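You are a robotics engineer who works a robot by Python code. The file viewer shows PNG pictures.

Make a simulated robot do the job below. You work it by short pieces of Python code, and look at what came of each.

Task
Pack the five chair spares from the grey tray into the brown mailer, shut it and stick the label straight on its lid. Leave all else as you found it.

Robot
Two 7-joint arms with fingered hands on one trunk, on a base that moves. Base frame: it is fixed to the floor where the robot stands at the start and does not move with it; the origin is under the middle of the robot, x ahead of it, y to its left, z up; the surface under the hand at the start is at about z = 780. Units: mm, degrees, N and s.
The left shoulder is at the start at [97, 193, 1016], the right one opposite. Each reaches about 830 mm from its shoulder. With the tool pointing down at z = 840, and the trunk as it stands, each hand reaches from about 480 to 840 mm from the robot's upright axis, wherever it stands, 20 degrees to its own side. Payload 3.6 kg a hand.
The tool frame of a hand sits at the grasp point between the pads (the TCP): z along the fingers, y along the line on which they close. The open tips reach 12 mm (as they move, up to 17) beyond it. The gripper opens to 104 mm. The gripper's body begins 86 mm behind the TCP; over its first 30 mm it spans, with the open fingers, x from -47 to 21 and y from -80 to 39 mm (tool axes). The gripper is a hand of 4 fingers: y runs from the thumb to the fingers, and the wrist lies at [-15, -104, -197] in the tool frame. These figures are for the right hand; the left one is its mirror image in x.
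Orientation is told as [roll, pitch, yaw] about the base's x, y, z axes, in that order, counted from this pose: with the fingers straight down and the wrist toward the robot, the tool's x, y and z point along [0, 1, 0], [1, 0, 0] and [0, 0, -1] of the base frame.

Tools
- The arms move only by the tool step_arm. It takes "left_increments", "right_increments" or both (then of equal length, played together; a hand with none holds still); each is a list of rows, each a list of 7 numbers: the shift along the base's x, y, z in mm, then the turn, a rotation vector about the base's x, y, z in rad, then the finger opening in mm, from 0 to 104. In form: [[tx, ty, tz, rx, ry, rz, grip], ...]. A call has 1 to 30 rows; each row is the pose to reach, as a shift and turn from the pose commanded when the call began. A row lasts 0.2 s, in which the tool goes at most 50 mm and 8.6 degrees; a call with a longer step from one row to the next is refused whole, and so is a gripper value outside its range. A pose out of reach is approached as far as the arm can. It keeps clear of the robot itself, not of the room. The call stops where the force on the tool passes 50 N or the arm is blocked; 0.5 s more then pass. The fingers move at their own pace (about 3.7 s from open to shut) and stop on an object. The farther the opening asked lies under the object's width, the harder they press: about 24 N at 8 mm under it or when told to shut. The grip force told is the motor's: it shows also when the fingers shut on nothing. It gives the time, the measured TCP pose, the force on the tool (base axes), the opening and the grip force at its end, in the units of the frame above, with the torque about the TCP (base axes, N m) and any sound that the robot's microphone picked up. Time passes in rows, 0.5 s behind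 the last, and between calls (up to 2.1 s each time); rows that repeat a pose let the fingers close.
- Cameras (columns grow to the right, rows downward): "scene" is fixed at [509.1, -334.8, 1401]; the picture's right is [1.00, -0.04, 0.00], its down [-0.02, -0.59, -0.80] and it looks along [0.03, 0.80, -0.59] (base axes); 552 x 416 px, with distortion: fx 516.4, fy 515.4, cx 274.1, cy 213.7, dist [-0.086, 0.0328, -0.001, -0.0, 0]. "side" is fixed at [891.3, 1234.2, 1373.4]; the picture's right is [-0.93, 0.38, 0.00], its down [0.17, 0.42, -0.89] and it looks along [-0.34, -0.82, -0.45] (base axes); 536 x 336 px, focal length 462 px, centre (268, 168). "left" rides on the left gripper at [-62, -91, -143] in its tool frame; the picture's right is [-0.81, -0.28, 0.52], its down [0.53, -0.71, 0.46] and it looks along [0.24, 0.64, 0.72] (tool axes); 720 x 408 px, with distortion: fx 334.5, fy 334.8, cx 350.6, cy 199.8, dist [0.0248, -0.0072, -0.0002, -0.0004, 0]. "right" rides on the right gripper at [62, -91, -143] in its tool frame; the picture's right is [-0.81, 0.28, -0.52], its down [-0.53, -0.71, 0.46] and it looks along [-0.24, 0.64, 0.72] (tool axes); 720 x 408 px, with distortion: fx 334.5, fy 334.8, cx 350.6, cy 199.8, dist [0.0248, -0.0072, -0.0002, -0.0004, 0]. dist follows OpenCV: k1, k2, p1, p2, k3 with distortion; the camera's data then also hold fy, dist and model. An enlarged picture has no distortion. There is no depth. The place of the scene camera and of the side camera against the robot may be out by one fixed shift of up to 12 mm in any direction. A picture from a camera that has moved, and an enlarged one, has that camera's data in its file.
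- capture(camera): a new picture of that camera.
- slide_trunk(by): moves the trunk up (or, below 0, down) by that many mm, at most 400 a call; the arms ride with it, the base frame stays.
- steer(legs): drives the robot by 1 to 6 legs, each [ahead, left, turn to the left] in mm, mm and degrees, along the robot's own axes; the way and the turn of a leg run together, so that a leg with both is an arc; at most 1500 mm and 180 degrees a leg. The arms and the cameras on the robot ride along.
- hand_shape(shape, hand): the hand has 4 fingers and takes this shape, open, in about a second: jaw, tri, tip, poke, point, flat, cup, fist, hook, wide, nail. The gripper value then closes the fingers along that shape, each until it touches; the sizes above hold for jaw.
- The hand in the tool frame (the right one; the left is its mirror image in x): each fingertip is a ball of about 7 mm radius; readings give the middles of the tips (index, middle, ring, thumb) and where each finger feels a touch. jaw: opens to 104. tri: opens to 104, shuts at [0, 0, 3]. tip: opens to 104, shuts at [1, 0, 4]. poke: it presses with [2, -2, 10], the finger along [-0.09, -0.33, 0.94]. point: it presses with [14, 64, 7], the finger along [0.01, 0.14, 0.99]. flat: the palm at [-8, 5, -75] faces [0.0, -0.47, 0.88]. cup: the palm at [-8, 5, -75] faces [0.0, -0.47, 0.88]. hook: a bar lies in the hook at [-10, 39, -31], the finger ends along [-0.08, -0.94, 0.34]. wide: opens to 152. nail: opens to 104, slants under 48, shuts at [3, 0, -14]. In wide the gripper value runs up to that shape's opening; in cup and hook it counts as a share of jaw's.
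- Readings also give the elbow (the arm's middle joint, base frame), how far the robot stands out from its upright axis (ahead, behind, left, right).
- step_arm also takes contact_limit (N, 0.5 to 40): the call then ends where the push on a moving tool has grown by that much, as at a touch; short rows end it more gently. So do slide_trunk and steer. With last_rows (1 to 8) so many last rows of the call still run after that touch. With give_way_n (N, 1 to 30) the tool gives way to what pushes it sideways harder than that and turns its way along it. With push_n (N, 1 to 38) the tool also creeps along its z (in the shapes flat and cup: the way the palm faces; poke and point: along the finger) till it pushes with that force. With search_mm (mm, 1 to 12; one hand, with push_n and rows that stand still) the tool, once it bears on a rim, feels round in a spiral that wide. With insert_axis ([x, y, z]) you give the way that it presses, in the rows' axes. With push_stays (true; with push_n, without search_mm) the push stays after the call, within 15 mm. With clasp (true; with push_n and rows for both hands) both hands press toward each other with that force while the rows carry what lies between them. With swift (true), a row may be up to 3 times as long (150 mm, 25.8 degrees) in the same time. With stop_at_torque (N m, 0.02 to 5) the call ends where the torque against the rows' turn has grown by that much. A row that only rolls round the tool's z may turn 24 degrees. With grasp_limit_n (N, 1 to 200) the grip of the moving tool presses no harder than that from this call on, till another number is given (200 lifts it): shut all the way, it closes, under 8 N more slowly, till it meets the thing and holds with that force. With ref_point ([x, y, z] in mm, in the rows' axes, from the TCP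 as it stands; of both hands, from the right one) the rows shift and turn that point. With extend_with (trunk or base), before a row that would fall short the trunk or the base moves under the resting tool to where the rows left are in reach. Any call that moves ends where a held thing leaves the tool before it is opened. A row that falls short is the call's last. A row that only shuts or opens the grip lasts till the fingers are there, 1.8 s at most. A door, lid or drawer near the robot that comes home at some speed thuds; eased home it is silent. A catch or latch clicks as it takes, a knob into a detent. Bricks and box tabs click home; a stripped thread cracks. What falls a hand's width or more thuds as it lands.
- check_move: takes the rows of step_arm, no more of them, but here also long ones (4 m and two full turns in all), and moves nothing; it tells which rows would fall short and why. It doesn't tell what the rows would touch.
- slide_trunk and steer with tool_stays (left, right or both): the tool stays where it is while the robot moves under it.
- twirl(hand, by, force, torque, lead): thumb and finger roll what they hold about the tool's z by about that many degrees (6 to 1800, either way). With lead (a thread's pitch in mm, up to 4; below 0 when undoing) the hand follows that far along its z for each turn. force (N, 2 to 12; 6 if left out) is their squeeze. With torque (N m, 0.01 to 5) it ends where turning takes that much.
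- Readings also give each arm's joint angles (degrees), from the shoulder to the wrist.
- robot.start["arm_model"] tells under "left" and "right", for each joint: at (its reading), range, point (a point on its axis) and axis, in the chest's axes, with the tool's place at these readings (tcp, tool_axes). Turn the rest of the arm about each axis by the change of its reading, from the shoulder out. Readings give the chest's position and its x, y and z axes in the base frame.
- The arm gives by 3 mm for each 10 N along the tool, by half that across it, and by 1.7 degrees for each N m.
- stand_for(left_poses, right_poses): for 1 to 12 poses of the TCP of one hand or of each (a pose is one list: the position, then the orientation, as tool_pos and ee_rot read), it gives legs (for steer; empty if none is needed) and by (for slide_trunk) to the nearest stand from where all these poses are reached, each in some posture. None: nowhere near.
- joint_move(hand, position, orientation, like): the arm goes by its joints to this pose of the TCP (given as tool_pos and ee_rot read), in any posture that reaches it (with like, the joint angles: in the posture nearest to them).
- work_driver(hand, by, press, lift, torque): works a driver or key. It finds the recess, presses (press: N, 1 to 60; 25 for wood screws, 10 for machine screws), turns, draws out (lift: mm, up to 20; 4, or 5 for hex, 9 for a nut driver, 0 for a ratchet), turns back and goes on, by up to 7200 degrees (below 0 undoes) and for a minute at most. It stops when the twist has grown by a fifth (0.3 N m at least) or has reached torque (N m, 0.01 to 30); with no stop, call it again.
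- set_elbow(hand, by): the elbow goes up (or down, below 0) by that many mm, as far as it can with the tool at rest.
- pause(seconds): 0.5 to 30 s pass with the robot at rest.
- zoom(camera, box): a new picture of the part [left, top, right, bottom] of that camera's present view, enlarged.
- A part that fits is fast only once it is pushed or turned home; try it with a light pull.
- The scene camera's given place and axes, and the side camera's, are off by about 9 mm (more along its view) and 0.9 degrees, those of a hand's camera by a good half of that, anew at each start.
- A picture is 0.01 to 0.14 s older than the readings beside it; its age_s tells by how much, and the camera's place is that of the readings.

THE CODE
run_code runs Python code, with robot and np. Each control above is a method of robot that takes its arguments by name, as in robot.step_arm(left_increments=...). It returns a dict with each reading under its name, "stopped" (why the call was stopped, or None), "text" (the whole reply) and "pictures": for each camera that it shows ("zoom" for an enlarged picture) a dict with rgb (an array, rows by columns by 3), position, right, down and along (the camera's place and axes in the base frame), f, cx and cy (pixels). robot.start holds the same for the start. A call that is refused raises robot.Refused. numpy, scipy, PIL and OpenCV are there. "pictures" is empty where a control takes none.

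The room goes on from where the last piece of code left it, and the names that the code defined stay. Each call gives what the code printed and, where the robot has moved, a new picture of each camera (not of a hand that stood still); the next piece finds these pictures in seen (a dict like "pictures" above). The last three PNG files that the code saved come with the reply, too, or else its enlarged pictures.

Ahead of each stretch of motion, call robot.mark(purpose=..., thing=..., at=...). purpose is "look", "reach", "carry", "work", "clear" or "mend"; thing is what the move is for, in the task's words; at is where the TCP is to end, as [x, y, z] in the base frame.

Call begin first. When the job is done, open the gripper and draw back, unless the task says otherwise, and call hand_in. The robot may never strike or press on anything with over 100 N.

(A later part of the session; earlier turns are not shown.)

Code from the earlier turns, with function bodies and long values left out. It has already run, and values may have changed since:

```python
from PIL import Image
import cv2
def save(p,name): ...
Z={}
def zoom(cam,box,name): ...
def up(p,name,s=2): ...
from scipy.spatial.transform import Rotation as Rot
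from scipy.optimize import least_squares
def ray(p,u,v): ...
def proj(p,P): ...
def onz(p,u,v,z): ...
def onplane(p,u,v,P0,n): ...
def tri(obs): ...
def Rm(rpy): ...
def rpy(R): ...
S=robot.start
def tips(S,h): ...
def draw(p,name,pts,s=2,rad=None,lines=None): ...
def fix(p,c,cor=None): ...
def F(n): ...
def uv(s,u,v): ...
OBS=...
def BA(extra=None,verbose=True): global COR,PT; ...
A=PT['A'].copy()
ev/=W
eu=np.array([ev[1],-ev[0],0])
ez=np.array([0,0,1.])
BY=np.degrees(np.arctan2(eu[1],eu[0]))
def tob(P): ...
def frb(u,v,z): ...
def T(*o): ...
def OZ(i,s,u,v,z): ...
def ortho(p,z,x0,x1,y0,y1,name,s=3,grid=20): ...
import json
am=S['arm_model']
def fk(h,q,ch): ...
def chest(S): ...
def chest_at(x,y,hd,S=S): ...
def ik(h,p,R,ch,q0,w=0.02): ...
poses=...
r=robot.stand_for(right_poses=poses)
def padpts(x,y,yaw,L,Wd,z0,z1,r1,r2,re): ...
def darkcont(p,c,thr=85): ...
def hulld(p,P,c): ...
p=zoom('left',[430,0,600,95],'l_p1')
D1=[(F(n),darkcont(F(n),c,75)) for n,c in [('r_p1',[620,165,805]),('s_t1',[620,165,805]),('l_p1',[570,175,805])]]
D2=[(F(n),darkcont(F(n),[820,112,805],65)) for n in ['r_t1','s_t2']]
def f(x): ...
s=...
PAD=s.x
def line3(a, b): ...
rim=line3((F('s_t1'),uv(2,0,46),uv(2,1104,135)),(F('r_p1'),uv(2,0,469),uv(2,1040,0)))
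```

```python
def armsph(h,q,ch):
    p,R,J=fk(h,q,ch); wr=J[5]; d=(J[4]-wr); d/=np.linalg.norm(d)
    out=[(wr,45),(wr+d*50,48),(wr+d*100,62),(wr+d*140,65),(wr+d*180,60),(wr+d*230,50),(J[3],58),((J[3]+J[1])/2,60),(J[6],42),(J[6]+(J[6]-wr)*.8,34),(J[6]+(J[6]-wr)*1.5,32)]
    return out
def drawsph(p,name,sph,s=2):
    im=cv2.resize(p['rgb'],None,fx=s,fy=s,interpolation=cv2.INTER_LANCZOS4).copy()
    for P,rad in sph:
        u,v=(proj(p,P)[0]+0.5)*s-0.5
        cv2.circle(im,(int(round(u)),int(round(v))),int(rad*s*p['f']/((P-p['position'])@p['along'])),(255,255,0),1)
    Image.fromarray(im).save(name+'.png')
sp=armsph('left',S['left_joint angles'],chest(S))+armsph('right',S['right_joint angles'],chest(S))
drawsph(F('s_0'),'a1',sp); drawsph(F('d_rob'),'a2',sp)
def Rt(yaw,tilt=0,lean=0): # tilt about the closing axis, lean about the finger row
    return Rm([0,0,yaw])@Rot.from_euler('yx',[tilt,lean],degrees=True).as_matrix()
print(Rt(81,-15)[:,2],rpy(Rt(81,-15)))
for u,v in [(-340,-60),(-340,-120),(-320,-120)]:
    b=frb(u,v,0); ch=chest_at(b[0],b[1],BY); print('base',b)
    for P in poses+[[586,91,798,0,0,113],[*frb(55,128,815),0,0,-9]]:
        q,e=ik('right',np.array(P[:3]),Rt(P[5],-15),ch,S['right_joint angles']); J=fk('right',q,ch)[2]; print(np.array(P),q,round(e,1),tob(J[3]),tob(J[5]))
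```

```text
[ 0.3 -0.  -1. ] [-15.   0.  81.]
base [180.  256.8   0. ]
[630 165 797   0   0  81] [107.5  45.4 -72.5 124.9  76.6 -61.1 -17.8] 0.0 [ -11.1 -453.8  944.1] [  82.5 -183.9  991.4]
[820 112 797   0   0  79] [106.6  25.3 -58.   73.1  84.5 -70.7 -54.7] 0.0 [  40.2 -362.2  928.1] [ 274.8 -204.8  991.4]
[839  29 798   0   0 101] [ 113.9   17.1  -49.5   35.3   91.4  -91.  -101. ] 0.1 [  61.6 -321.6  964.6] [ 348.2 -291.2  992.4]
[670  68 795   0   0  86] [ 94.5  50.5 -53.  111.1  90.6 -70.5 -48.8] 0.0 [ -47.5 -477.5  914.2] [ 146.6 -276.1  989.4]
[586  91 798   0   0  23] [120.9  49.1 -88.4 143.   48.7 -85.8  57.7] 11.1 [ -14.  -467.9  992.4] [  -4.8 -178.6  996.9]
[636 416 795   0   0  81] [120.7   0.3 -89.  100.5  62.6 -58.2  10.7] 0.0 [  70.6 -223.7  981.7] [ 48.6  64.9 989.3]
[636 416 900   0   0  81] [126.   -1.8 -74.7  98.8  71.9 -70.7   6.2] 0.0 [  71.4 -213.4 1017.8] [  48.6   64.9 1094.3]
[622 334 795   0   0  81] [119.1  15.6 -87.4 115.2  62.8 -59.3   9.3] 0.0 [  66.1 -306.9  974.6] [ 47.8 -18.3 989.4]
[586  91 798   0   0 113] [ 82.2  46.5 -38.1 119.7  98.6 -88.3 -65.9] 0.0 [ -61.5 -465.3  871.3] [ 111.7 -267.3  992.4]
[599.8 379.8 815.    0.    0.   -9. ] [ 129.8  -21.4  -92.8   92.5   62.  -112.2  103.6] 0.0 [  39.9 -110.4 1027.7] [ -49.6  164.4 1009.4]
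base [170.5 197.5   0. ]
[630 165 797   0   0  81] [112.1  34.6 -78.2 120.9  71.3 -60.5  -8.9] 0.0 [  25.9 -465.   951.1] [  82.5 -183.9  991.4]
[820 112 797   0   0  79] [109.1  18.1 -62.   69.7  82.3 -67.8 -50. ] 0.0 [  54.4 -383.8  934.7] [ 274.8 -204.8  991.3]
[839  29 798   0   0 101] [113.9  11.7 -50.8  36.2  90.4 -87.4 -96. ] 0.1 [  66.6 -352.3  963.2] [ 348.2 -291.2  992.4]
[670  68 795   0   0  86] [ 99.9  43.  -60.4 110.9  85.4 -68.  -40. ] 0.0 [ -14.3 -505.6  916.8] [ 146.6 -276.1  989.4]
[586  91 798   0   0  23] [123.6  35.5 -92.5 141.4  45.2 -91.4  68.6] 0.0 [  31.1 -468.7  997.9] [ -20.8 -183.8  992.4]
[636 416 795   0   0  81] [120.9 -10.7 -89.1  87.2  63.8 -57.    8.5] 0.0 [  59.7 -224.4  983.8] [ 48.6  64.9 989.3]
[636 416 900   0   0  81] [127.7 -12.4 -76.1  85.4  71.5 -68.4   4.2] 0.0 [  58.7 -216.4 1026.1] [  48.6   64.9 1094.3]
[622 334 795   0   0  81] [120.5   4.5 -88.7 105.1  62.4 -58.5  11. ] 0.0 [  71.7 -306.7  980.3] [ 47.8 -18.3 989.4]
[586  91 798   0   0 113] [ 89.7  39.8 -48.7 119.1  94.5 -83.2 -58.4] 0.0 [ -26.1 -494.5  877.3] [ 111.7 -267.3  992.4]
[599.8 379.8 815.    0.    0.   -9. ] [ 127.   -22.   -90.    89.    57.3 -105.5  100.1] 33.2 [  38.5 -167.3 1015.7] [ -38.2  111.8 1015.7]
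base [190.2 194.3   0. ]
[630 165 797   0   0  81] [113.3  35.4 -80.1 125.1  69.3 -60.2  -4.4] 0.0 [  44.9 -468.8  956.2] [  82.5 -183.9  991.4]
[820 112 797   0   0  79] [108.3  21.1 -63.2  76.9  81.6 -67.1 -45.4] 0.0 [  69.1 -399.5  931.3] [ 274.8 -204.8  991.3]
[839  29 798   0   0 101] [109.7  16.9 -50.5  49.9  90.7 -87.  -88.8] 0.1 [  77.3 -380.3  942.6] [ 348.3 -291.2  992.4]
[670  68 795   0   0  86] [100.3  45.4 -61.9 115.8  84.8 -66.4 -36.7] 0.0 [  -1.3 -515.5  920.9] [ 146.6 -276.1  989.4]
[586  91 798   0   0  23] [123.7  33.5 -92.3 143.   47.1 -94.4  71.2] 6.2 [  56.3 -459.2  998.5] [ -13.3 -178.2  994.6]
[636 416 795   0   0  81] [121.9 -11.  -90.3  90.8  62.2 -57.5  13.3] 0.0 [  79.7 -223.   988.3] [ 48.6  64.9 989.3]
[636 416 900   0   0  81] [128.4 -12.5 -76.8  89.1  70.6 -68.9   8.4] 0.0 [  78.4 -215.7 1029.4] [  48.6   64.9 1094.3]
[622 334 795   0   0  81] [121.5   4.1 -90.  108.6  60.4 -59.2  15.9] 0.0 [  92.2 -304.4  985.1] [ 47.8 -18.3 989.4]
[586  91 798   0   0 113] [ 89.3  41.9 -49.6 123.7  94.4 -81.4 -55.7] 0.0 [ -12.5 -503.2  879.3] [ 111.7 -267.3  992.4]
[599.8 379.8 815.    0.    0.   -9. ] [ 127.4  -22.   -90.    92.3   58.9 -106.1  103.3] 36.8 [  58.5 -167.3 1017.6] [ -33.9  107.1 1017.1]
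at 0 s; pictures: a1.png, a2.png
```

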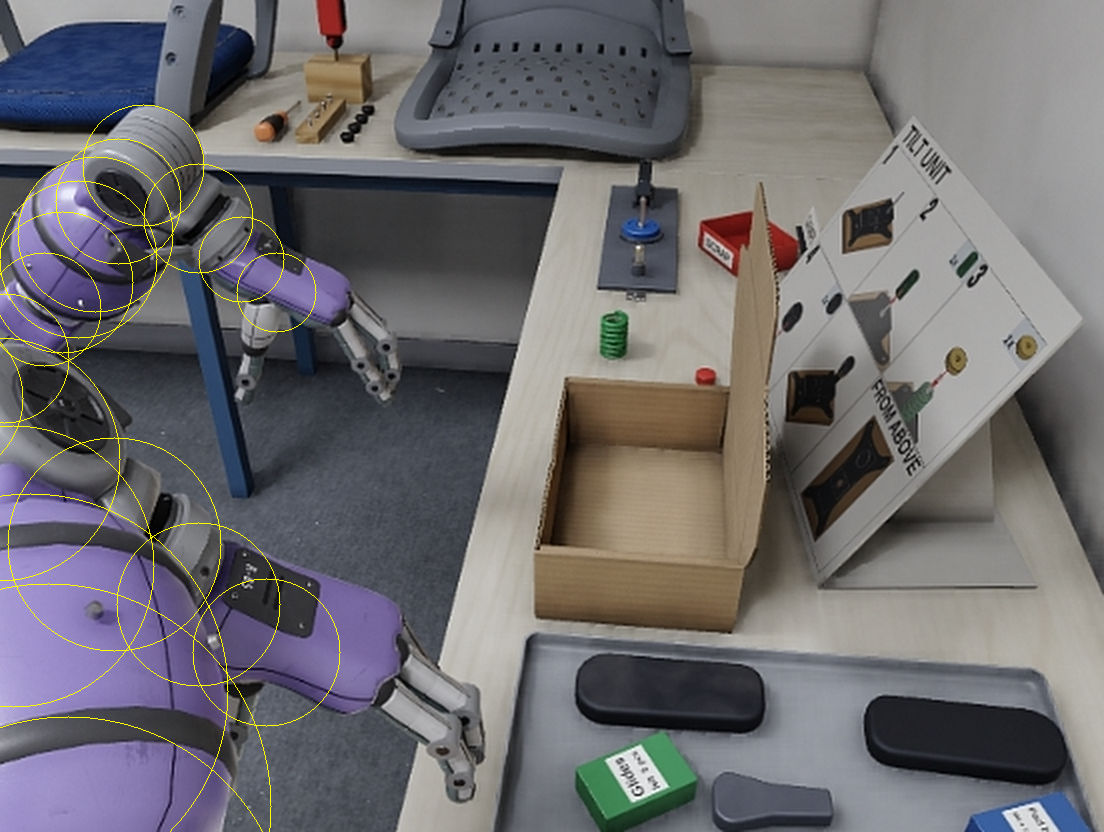

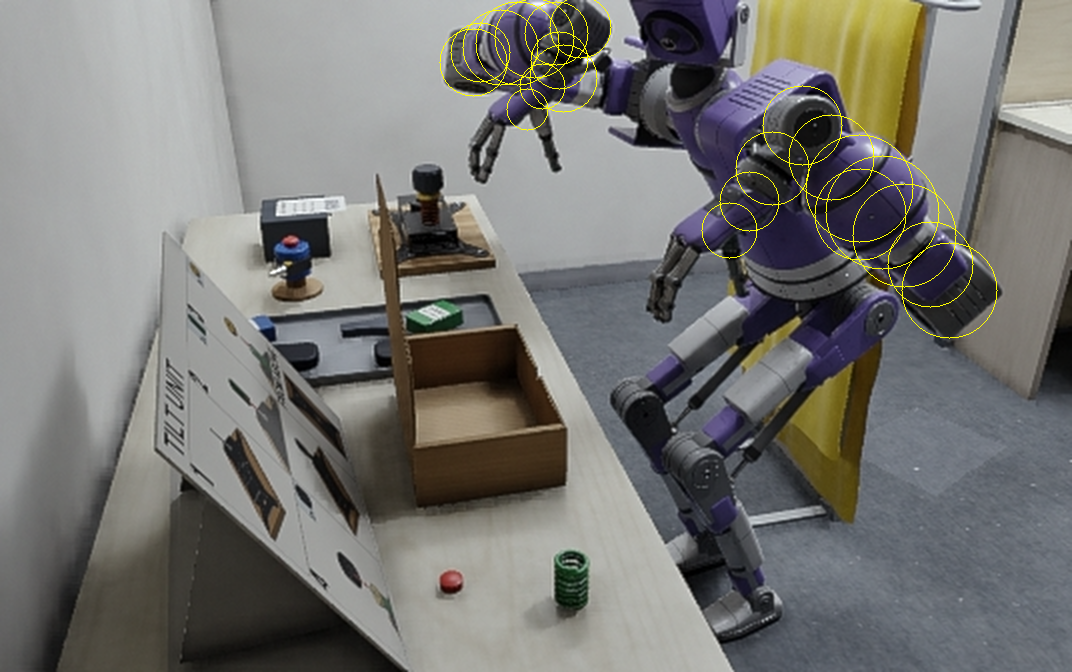

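```python
from scipy.interpolate import PchipInterpolator
print('knob',T(('r_tilt',1,440,200),('d_lid',2,595,65)))
CUR=dict(S); CMD={}; GRIP={'left':104,'right':104}
def sync(*hs):
    for h in hs or ('left','right'): CMD[h]=(np.array(CUR[h+'_tool_pos'],float),Rm(CUR[h+'_ee_rot']))
sync()
def upd(r,hs=('left','right'),quiet=False):
    global LAST
    LAST=r; CUR.update({k:v for k,v in r.items() if k!='pictures'})
    if quiet and not r.get('stopped'): return r
    known=('t:','left_','right_','trunk','robot x','stands','chest')
    print('t',r.get('t'),'stopped:',r.get('stopped'),'|',' / '.join(l for l in r['text'].split('\n') if not l.startswith(known) or 'touch' in l or 'mean' in l))
    for h in hs:
        print(' ',h,'box',tob(CUR[h+'_tool_pos']),'rot',CUR[h+'_ee_rot'],'F',CUR[h+'_ft_force'],'w',CUR[h+'_gripper_width'],'g',CUR[h+'_grasp_force'],'q',np.round(CUR[h+'_joint angles']),'elb',tob(CUR[h+'_elbow']).round())
    return r
def dense(start,wps,N=400,s=None):
    Ps=[start[0]]+[np.array(w[0],float) for w in wps]; Rs=[start[1]]+[w[1] for w in wps]; G=[start[2]]+[w[2] for w in wps]
    if s is None:
        s=np.r_[0,np.cumsum([max(np.linalg.norm(Ps[i+1]-Ps[i]),5*np.degrees(Rot.from_matrix(Rs[i+1]@Rs[i].T).magnitude()),1) for i in range(len(wps))])]
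    Q=Rot.from_matrix(Rs).as_quat()
    for i in range(1,len(Q)):
        if Q[i]@Q[i-1]<0: Q[i]*=-1
    t=np.linspace(0,s[-1],N)
    Pb=PchipInterpolator(s,tob(Ps))(t)
    return A+Pb@np.array([eu,ev,ez]),Rot.from_quat(PchipInterpolator(s,Q)(t)),np.interp(t,s,G)
def plan(ways,mm=40,deg=7.5,ease=True):
    s=np.arange(len(list(ways.values())[0])+1.) if len(ways)>1 else None
    D={h:dense((*CMD[h],GRIP[h]),w,s=s,N=1200) for h,w in ways.items()}
    c=np.max([np.maximum(np.linalg.norm(np.diff(P,axis=0),axis=1)/mm,np.degrees((R[1:]*R[:-1].inv()).magnitude())/deg) for P,R,G in D.values()],axis=0)
    c=np.r_[0,np.cumsum(c+1e-9)]; tot=c[-1]
    if ease and tot>0.6:
        n=int(np.ceil(max(tot-1.0,0))); w=np.r_[.55,np.ones(n),.45]
    else: w=np.ones(max(1,int(np.ceil(tot))))
    idx=np.minimum(np.searchsorted(c,np.cumsum(w)/w.sum()*tot),len(c)-1); idx[-1]=len(c)-1
    return {h:[(P[i],R[i].as_matrix(),G[i]) for i in idx] for h,(P,R,G) in D.items()}
def rows(h,seq): return [[*(p-CMD[h][0]).tolist(),*Rot.from_matrix(R@CMD[h][1].T).as_rotvec().tolist(),float(g)] for p,R,g in seq]
def check(pl):
    n=len(list(pl.values())[0]); ii=np.unique(np.linspace(0,n-1,min(n,30)).round().astype(int))
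    print(n,'rows:',robot.check_move(**{h+'_increments':rows(h,[s[i] for i in ii]) for h,s in pl.items()})['text'])
def run(pl,quiet=False,**kw):
    n=len(list(pl.values())[0])
    for i in range(0,n,30):
        r=robot.step_arm(**{h+'_increments':rows(h,s[i:i+30]) for h,s in pl.items()},**kw); upd(r,tuple(pl),quiet)
        for h,s in pl.items():
            e=s[i:i+30][-1]; CMD[h]=(e[0],e[1]); GRIP[h]=e[2]
            if np.linalg.norm(e[0]-CUR[h+'_tool_pos'])>8: print('  OFF',h,tob(e[0])); sync(h)
        if r['stopped']: sync(*pl); break
    return r
def go(h,*wps,mm=40,deg=7.5,ease=True,quiet=False,**kw): return run(plan({h:list(wps)},mm,deg,ease),quiet,**kw)
def grip(h,g,n=1,**kw): return run({h:[(*CMD[h],g)]*n},**kw)
def mark(pu,th,at): robot.mark(purpose=pu,thing=th,at=[float(x) for x in at])
pl=plan({'right':[([398,-70,925],Rt(90,-13),104)]}); check(pl)
```

```text
knob (array([ 508.2, -189.3,  915.5]), array([  54.7, -448.4,  915.5]), array([1.8, 1.8]))
14 rows: every row is in reach
right fingertips at the last pose, as now bent (base frame): [[394.0, -12.0, 921.0], [411.0, -11.0, 923.0], [426.0, -11.0, 931.0], [399.0, -129.0, 923.0]]
at 0 s; pictures: scene, side
```

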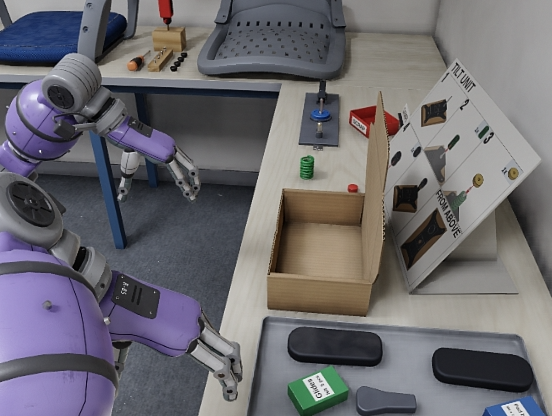

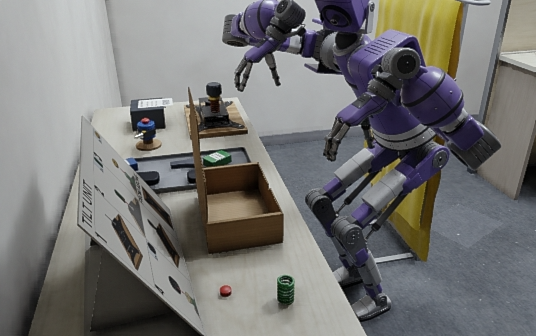

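```python
mark('reach','first arm pad',[419,0,1068])
r=upd(robot.slide_trunk(by=100)); sync(); print(r['text'])
```

```text
t 1.8 stopped: None | 
  left box [-197.7  107.7 1015.8] rot [0.0, 0.1, 0.0] F [-0.7, 0.0, 0.0] w 103.6 g 0.0 q [  17.   64.   60.  133.   81. -104.   20.] elb [-491.  146.  994.]
  right box [ -61.3 -274.2 1067.7] rot [-0.1, 0.2, 0.1] F [-0.1, 0.2, -1.1] w 103.8 g 0.0 q [ 130.   21.  -65.  124.   74. -115.   94.] elb [ -61. -560. 1164.]
t: 1.8
left_tool_pos: [347.0, 399.8, 1015.8]
left_ee_rot: [0.0, 0.1, 0.0]
left_ft_force: [-0.7, 0.0, 0.0]
left_moment: [-0.02, 0.02, -0.04]
left_gripper_width: 103.6
left_grasp_force: 0.0
left_shape: jaw
left_fingertips: [[-6.0, 57.9, 3.7], [11.5, 59.6, 4.4], [28.2, 60.0, -0.6], [0.0, -58.7, 2.2]]
left_joint angles: [17.0, 63.6, 59.6, 133.1, 81.3, -104.2, 20.1]
left_elbow: [63.4, 484.2, 994.4]
right_tool_pos: [421.2, 1.1, 1067.7]
right_ee_rot: [-0.1, 0.2, 0.1]
right_ft_force: [-0.1, 0.2, -1.1]
right_moment: [-0.02, 0.0, 0.01]
right_gripper_width: 103.8
right_grasp_force: 0.0
right_shape: jaw
right_fingertips: [[6.0, 57.6, 3.4], [-11.7, 58.9, 4.0], [-27.7, 59.1, 0.1], [-0.4, -59.6, 2.3]]
right_joint angles: [130.0, 21.0, -65.4, 124.1, 73.6, -115.2, 93.5]
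right_elbow: [376.5, -281.6, 1163.6]
trunk travel left (down, up): [-343.0, 193.0]
robot x, y, heading: [-2.5, 0.1, -0.1]
stands out: [497.0, 275.0, 551.0, 347.0]
chest position: [62.5, 0.1, 1122.1]
chest axes: [[0.8484, 0.0, -0.5294], [0.0, 1.0, 0.0], [0.5294, 0.0, 0.8484]]
at 2 s; pictures: scene, right, left, side
```

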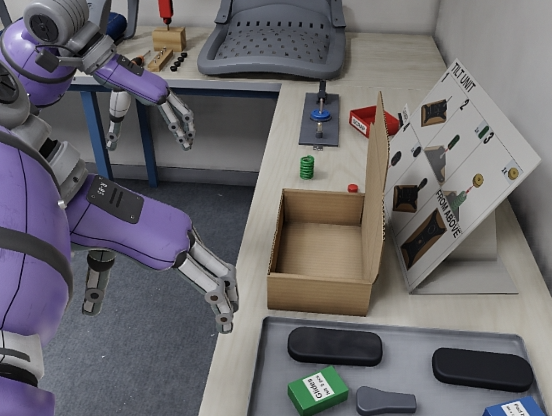

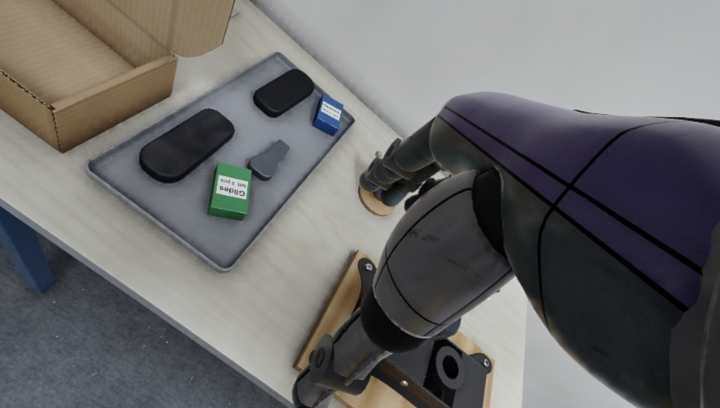

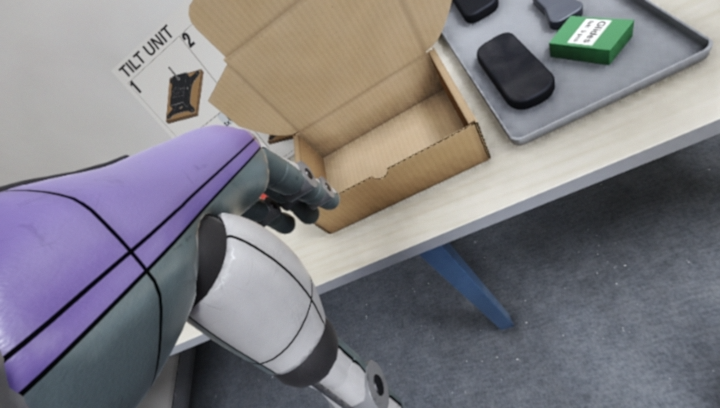

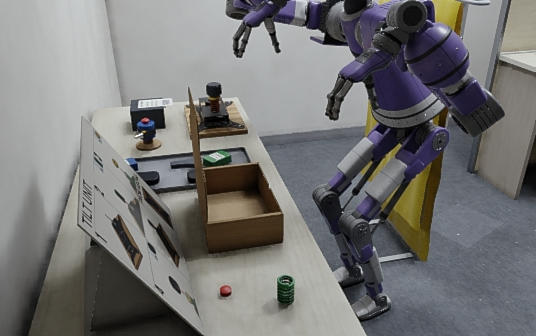

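```python
p=zoom('left',[180,0,520,240],'l_2'); up(p,'l_2',2)
p=zoom('left',[440,0,660,125],'l_3'); up(p,'l_3',2)
p=zoom('right',[40,40,360,225],'r_2'); up(p,'r_2',2)
for u,v in [(-305,-30),(-300,10)]:
    b=frb(u,v,0); ch=chest_at(b[0],b[1],BY,CUR); print('base',b)
    for P in poses+[[586,91,798,0,0,113]]:
        q,e=ik('right',np.array(P[:3]),Rt(P[5],-13),ch,CUR['right_joint angles']); J=fk('right',q,ch)[2]; print(np.array(P),q,round(e,1),tob(J[3]),tob(J[5]))
```

```text
base [219.3 280.8   0. ]
[630 165 797   0   0  81] [ 98.2  51.6 -86.6 123.5  70.2 -46.6 -22.5] 0.0 [ -23.3 -448.5 1025.7] [  89.3 -183.8  992.5]
[820 112 797   0   0  79] [ 91.2  28.6 -58.1  72.6  84.1 -64.9 -61.8] 0.0 [  31.  -349.4  978.4] [ 281.6 -205.   992.5]
[839  29 798   0   0 101] [ 100.3   18.4  -49.1   32.1   90.1  -87.1 -109.2] 0.1 [  66.2 -299.6 1017.5] [ 354.5 -288.8  993.5]
[670  68 795   0   0  86] [ 80.4  55.6 -59.3 108.5  90.2 -59.7 -59. ] 0.0 [ -65.1 -465.5  991.9] [ 153.4 -275.4  990.5]
[586  91 798   0   0  23] [ 103.1   57.9 -100.9  143.    24.8  -73.1   59.8] 6.1 [ -44.3 -471.4 1045. ] [  -8.8 -188.7  993.3]
[636 416 795   0   0  81] [ 109.4    4.8 -100.5  103.5   52.3  -48.6   16.5] 0.0 [  82.  -219.4 1038.4] [ 55.4  64.9 990.5]
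[636 416 900   0   0  81] [113.5   5.2 -85.3 108.   63.2 -62.4  11.6] 0.0 [  87.6 -221.5 1067.5] [  55.4   64.9 1095.5]
[622 334 795   0   0  81] [ 109.5   20.2 -101.2  116.7   50.9  -47.8   14.2] 0.0 [  71.7 -303.  1040.5] [ 54.6 -18.3 990.5]
[586  91 798   0   0 113] [ 73.5  57.1 -53.8 117.3  97.8 -72.6 -79. ] 0.0 [ -83.8 -471.4  981.3] [ 117.5 -263.7  993.5]
base [230.5 319.5   0. ]
[630 165 797   0   0  81] [ 94.6  59.  -82.8 125.1  75.4 -46.2 -31. ] 0.0 [ -50.7 -434.6 1029.5] [  89.3 -183.8  992.5]
[820 112 797   0   0  79] [ 89.1  33.1 -55.   74.3  85.9 -66.9 -65.4] 0.0 [  22.1 -332.4  976.5] [ 281.6 -205.   992.5]
[839  29 798   0   0 101] [ 100.3   21.8  -48.3   31.1   90.7  -89.4 -112.9] 0.1 [  66.3 -277.8 1019.5] [ 354.5 -288.8  993.6]
[670  68 795   0   0  86] [ 76.6  60.6 -55.1 107.8  94.9 -60.6 -65.8] 0.0 [ -83.1 -442.4  999.5] [ 153.4 -275.4  990.5]
[586  91 798   0   0  23] [101.1  68.4 -98.6 143.   27.2 -64.4  52.4] 11.2 [ -86.3 -461.7 1056.9] [  -1.6 -192.3  992.9]
[636 416 795   0   0  81] [ 109.8   12.  -101.3  111.1   50.5  -48.7   17.5] 0.0 [  85.3 -218.8 1040.3] [ 55.4  64.9 990.5]
[636 416 900   0   0  81] [112.7  12.4 -84.6 115.8  63.2 -63.2  11.7] 0.0 [  89.7 -220.9 1063.9] [  55.4   64.9 1095.5]
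[622 334 795   0   0  81] [ 109.2   28.  -101.6  122.5   50.6  -47.    12. ] 0.0 [  63.1 -303.1 1042. ] [ 54.6 -18.3 990.5]
[586  91 798   0   0 113] [ 72.1  63.9 -53.  116.8 102.8 -71.8 -86. ] 0.1 [-102.  -452.4 1002. ] [ 117.5 -263.7  993.5]
at 2 s; pictures: l_2.png, l_3.png, r_2.png
```

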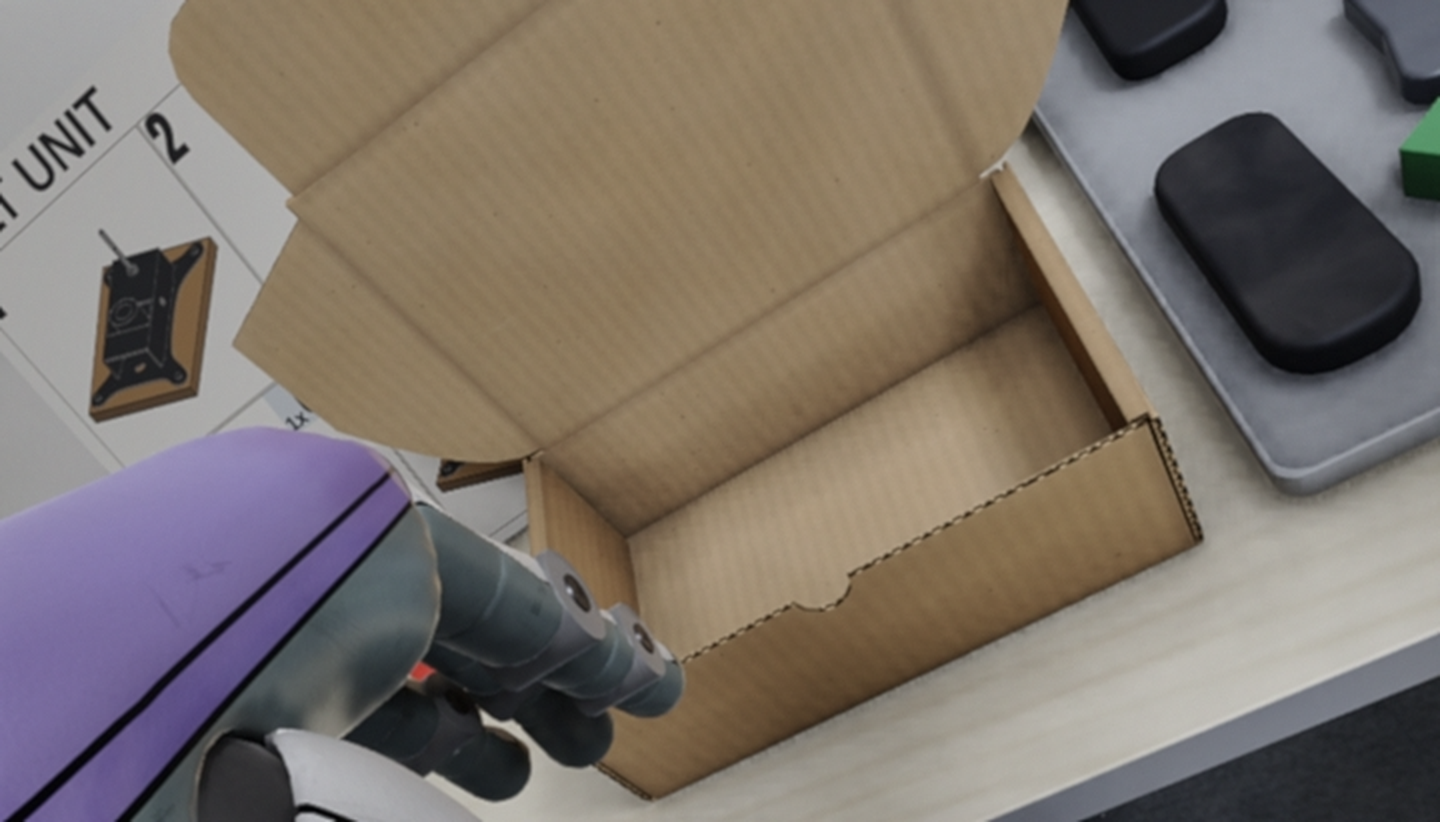

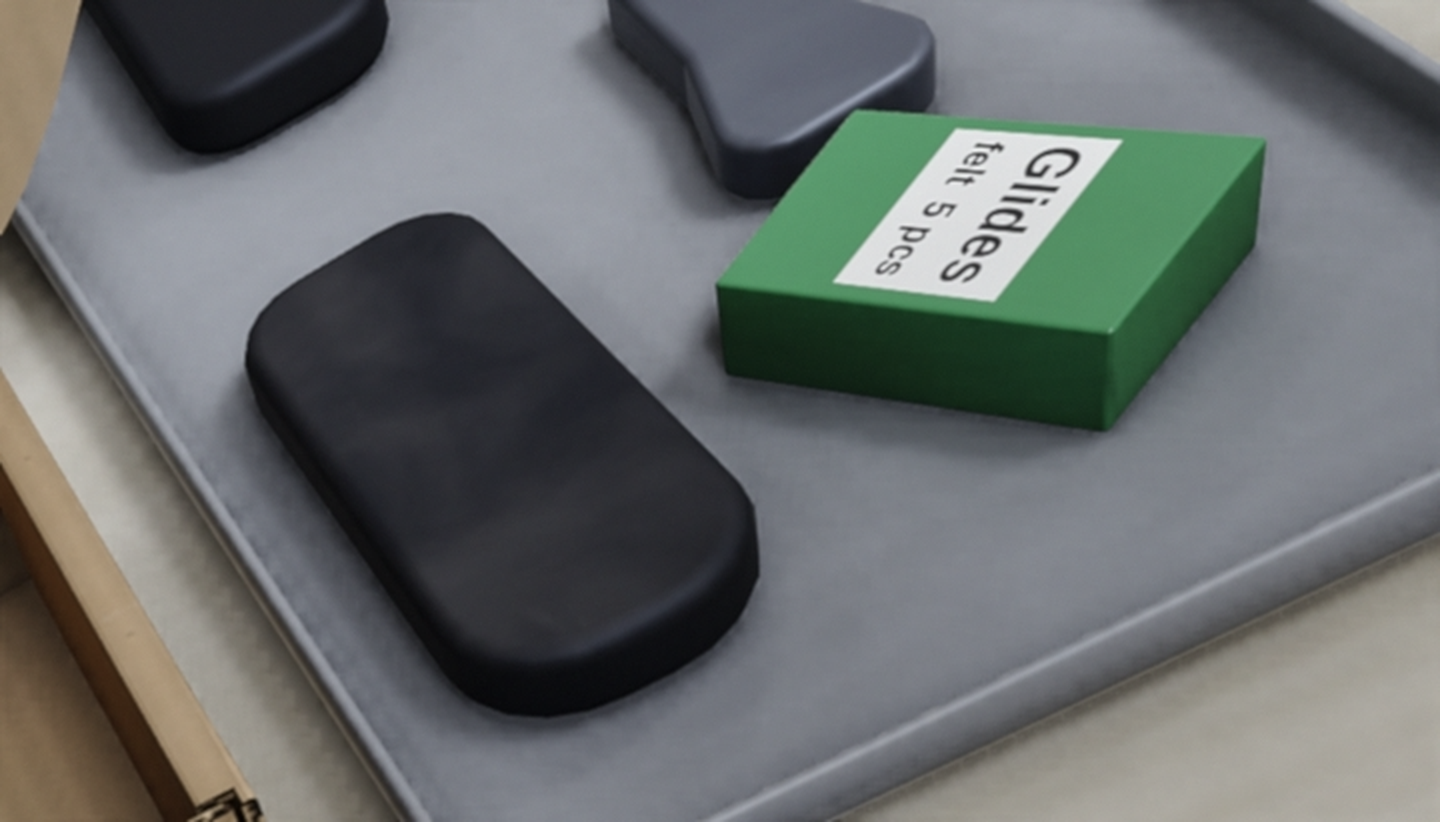

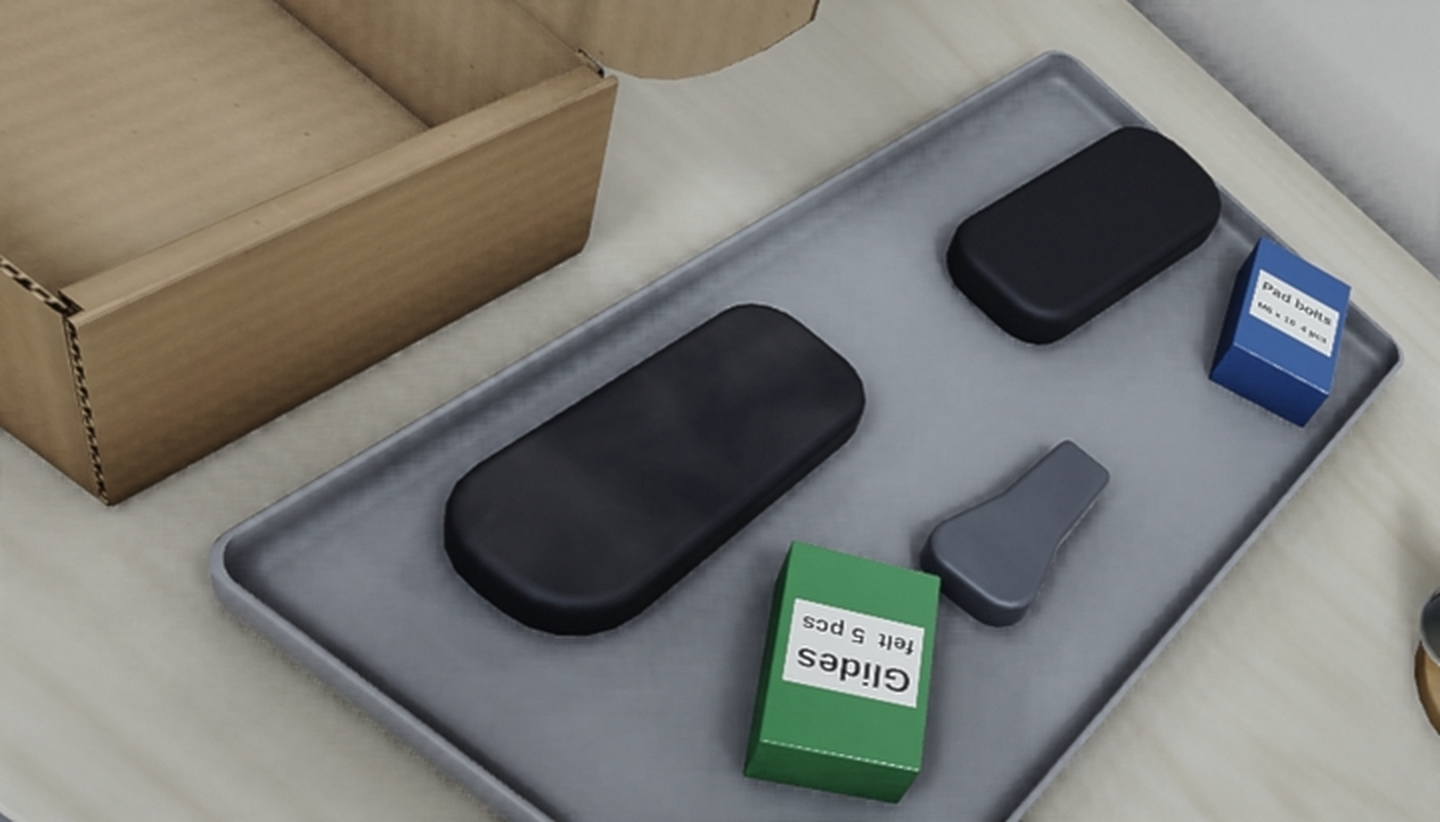

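```python
def add(i,s,**k):
    for n,(u,v) in k.items(): OBS.setdefault(n,[]).append((i,s,u,v))
add('l_2',2,A=(1157,417),A0=(1201,541),C=(527,460),Ci0=(627,538),n1=(850,576),n2=(794,604),wl=(233,345))
add('s_far',2,wl=(655,317)); add('d_box3',2,wl=(329,203),D0=(828,594)); add('l_2',2,D0=(650,799))
add('l_3',2,g1=(1112,331),g2=(716,285),g3=(855,110),g4=(1266,139),g10=(1108,431),g40=(1256,247))
add('r_2',2,A=(71,316),A0=(108,505),B0=(581,251),g1=(760,740),g2=(792,542),g3=(940,576),g4=(920,770),g10=(744,775),g40=(899,803),b1=(1233,343),b10=(1209,378),b2=(1262,237),b4=(1329,395))
BA()
mark('reach','first arm pad',[373,-100,930])
r=go('right',([373,-100,930],Rt(90,-13),104))
if not r['stopped']:
    r=upd(robot.hand_shape(shape='tri',hand='right'),('right',)); print(r['right_fingertips'])
```

```text
A [525.2 263.6 855.9] [0.6 0.9 0.2 0.4 1.6 1.3]
A0 [525.9 264.2 781.8] [0.6 1.3 0.2 0.7 0.7]
B0 [682.6 238.9 781.4] [0.4 0.6 0.1]
D [564.2 507.1 856.6] [0.1 0.1]
C [720.6 481.9 857. ] [2.  0.3 1.2]
Ci0 [717.5 474.5 785.1] [0.9 0.3 0.5]
n1 [543.3 373.7 855.3] [1.1 0.1 0.7 1.2]
n2 [547.4 396.6 855.1] [0.7 0.4 0.2 1.3]
g1 [546.   98.6 807.8] [0.2 0.3 0.1 0.1 0.3]
g2 [609.1 125.7 807.9] [0.2 0.2 0.4 0.4 0.2]
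g3 [626.5  85.2 808.1] [0.2 0.1 0.8 0.3 0.9]
g4 [563.3  58.1 807.7] [0.1 0.4 0.3 0.3 0.8]
g40 [563.4  58.  784.6] [0.5 0.2 0.4 0.8]
g10 [546.   98.7 785.1] [0.2 0.6 0.4 0.3 0.3]
b1 [800.8  45.5 807.5] [0.2 0.7 0.  0.6]
b10 [801.   46.  784.8] [0.3 0.6 0.3 0.7]
b2 [868.8  59.  806.5] [0.3 1.  1. ]
b4 [809.8   2.8 807. ] [1.  0.2 0.8]
red [723.7 606.7 792.3] [0.1 0.1]
spr [630.9 679.9 829.5] [0. 0.]
Lth [288.  399.5 914.4] [0.2 0.1]
Lix [405.3 393.9 913.3] [0.3]
Lrg [407.7 427.6 916.6] [0.1]
Rrg [478.7 -27.3 968.3] [0.1]
Rth [359.7  -0.3 965.6] [0.1]
Rix [477.1   6.2 964.5] [0.1]
wl [728.2 533.7 980.4] [0.3 0.1 0.3]
D0 [564.7 506.7 783. ] [0.5 0.5]
s [-3.49, -0.6, 12.02, 0.84, 0.43, 0.26]
d [1.85, 1.29, -5.74, -0.2, -0.27, 0.43]
l [1.06, -6.6, 6.38, 0.48, 0.08, 0.37]
r [1.48, 2.78, 7.75, 0.15, -0.85, 0.39]
t 5.1 stopped: None | right joints allow a turn about the tool's z of: [10.0, -200.0]
  right box [ -93.1 -383.   930.8] rot [-12.9, -0.4, 90.1] F [0.3, -0.8, -0.3] w 103.8 g 0.0 q [104.  66. -67. 139.  92. -60. -23.] elb [-181. -768. 1080.]
t 6.0 stopped: None | 
  right box [ -93.2 -383.   930.6] rot [-12.9, -0.3, 90.0] F [-0.1, 0.9, -0.4] w 102.2 g 0.0 q [104.  66. -67. 139.  92. -60. -23.] elb [-181. -768. 1080.]
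[[7.9, 57.9, 3.8], [-9.2, 58.6, 3.8], [-24.8, -8.1, -51.3], [-0.4, -59.6, 2.3]]
at 6 s; pictures: scene, right, side
```

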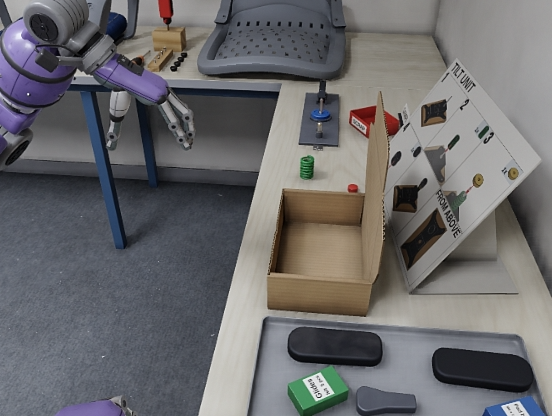

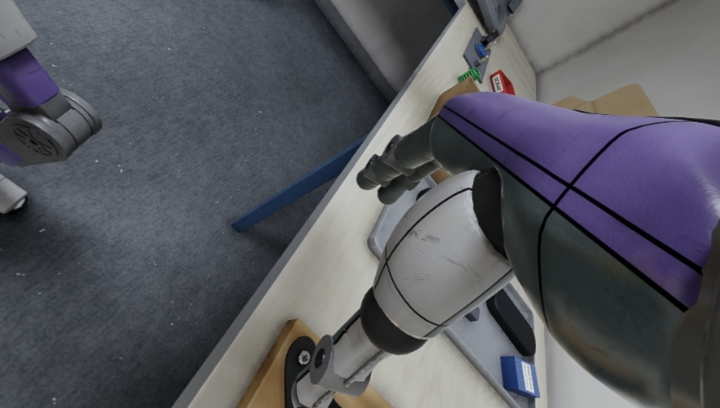

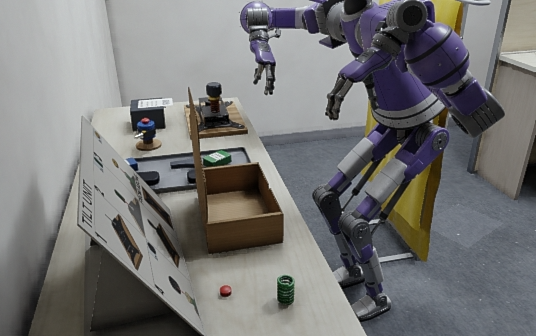

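```python
p=zoom('right',[440,270,580,408],'r_blue')
def drive(u,v,hd=None,**kw):
    hd=BY if hd is None else hd
    x,y,h0=CUR['robot x, y, heading']; b=frb(u,v,0); th=hd-h0
    d=Rot.from_euler('z',-(h0+th/2),degrees=True).apply(b-[x,y,0])/np.sinc(np.radians(th)/2/np.pi)
    if abs(th)<0.7: th=0
    r=upd(robot.steer(legs=[[float(d[0]),float(d[1]),float(th)]],**kw)); sync()
    x,y,h0=CUR['robot x, y, heading']; print('base',tob([x,y,0]),h0); return r
mark('reach','first arm pad',frb(70,-110,930))
r=drive(-305,-10)
```

```text
t 9.5 stopped: None | 
  left box [  49.3  380.8 1016.5] rot [0.0, 0.0, -9.9] F [0.1, -0.1, 0.6] w 103.6 g 0.0 q [  17.   64.   60.  133.   82. -104.   20.] elb [-232.  466.  996.]
  right box [  66.8 -120.9  930.6] rot [-13.0, -0.6, 80.1] F [0.5, -0.5, -0.9] w 102.1 g 0.1 q [104.  66. -67. 139.  92. -60. -23.] elb [ -86. -482. 1078.]
base [-301.6  -12.8    0. ] -9.9
at 9 s; pictures: scene, right, left, side, r_blue.png
```

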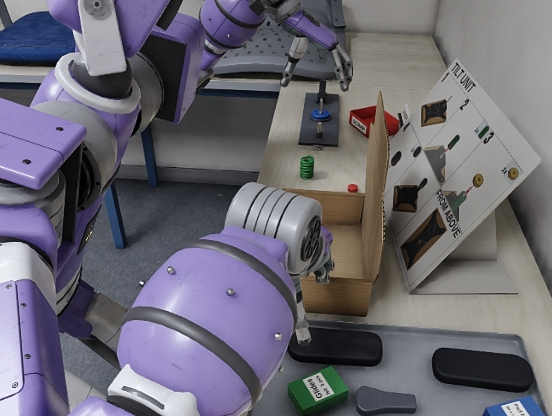

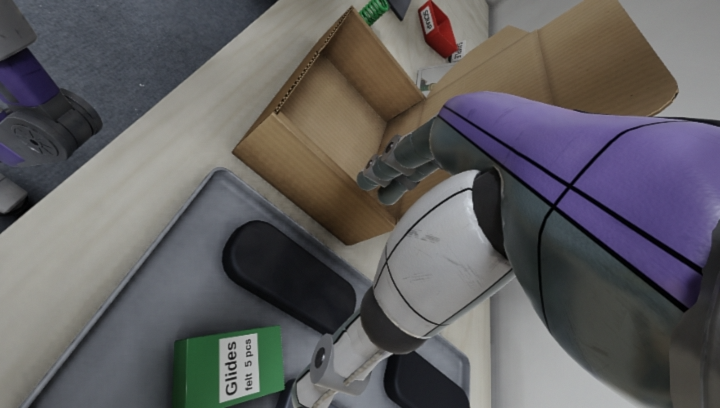

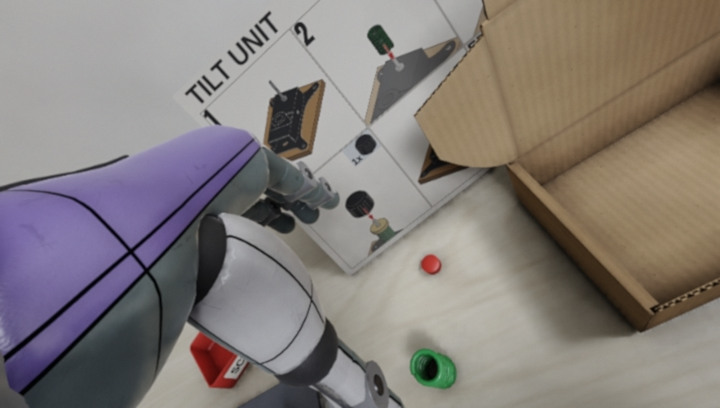

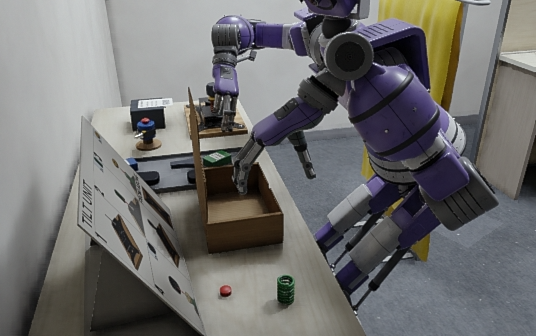

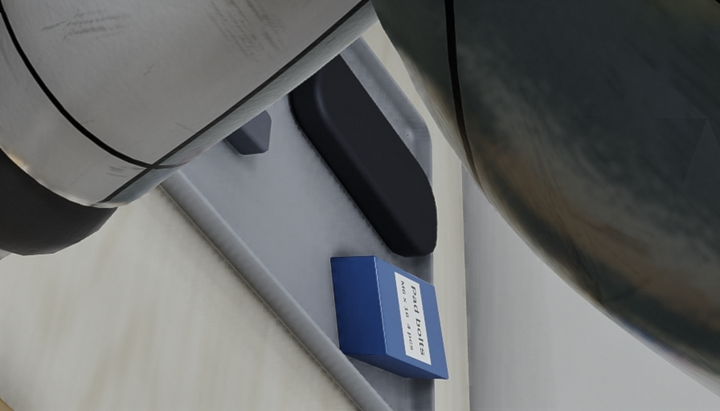

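```python
p=zoom('right',[160,200,400,408],'r_3'); draw(p,'r_3',[])
p=zoom('right',[220,0,440,250],'r_4'); draw(p,'r_4',[])
p=zoom('left',[400,100,720,400],'l_4'); draw(p,'l_4',[])
for n,ks in [('r_3',['g1','g2','g3','g10']),('r_4',['A','A0','B0','D','Ci0']),('l_4',['wl','C','D','D0','red','spr']),('r_blue',['b1','b2','b4','b10'])]:
    print(n,{k:((proj(F(n),PT[k])[0]+.5)*(1 if n=='r_blue' else 2)-.5).round().tolist() for k in ks})
```

```text
r_3 {'g1': [362.0, 532.0], 'g2': [723.0, 483.0], 'g3': [742.0, 730.0], 'g10': [315.0, 541.0]}
r_4 {'A': [536.0, 363.0], 'A0': [403.0, 494.0], 'B0': [781.0, 800.0], 'D': [799.0, 13.0], 'Ci0': [916.0, 398.0]}
l_4 {'wl': [613.0, 46.0], 'C': [870.0, 176.0], 'D': [1262.0, 589.0], 'D0': [1230.0, 639.0], 'red': [655.0, 451.0], 'spr': [607.0, 756.0]}
r_blue {'b1': [386.0, 248.0], 'b2': [444.0, 278.0], 'b4': [398.0, 345.0], 'b10': [342.0, 249.0]}
at 9 s; pictures: r_3.png, r_4.png, l_4.png
```

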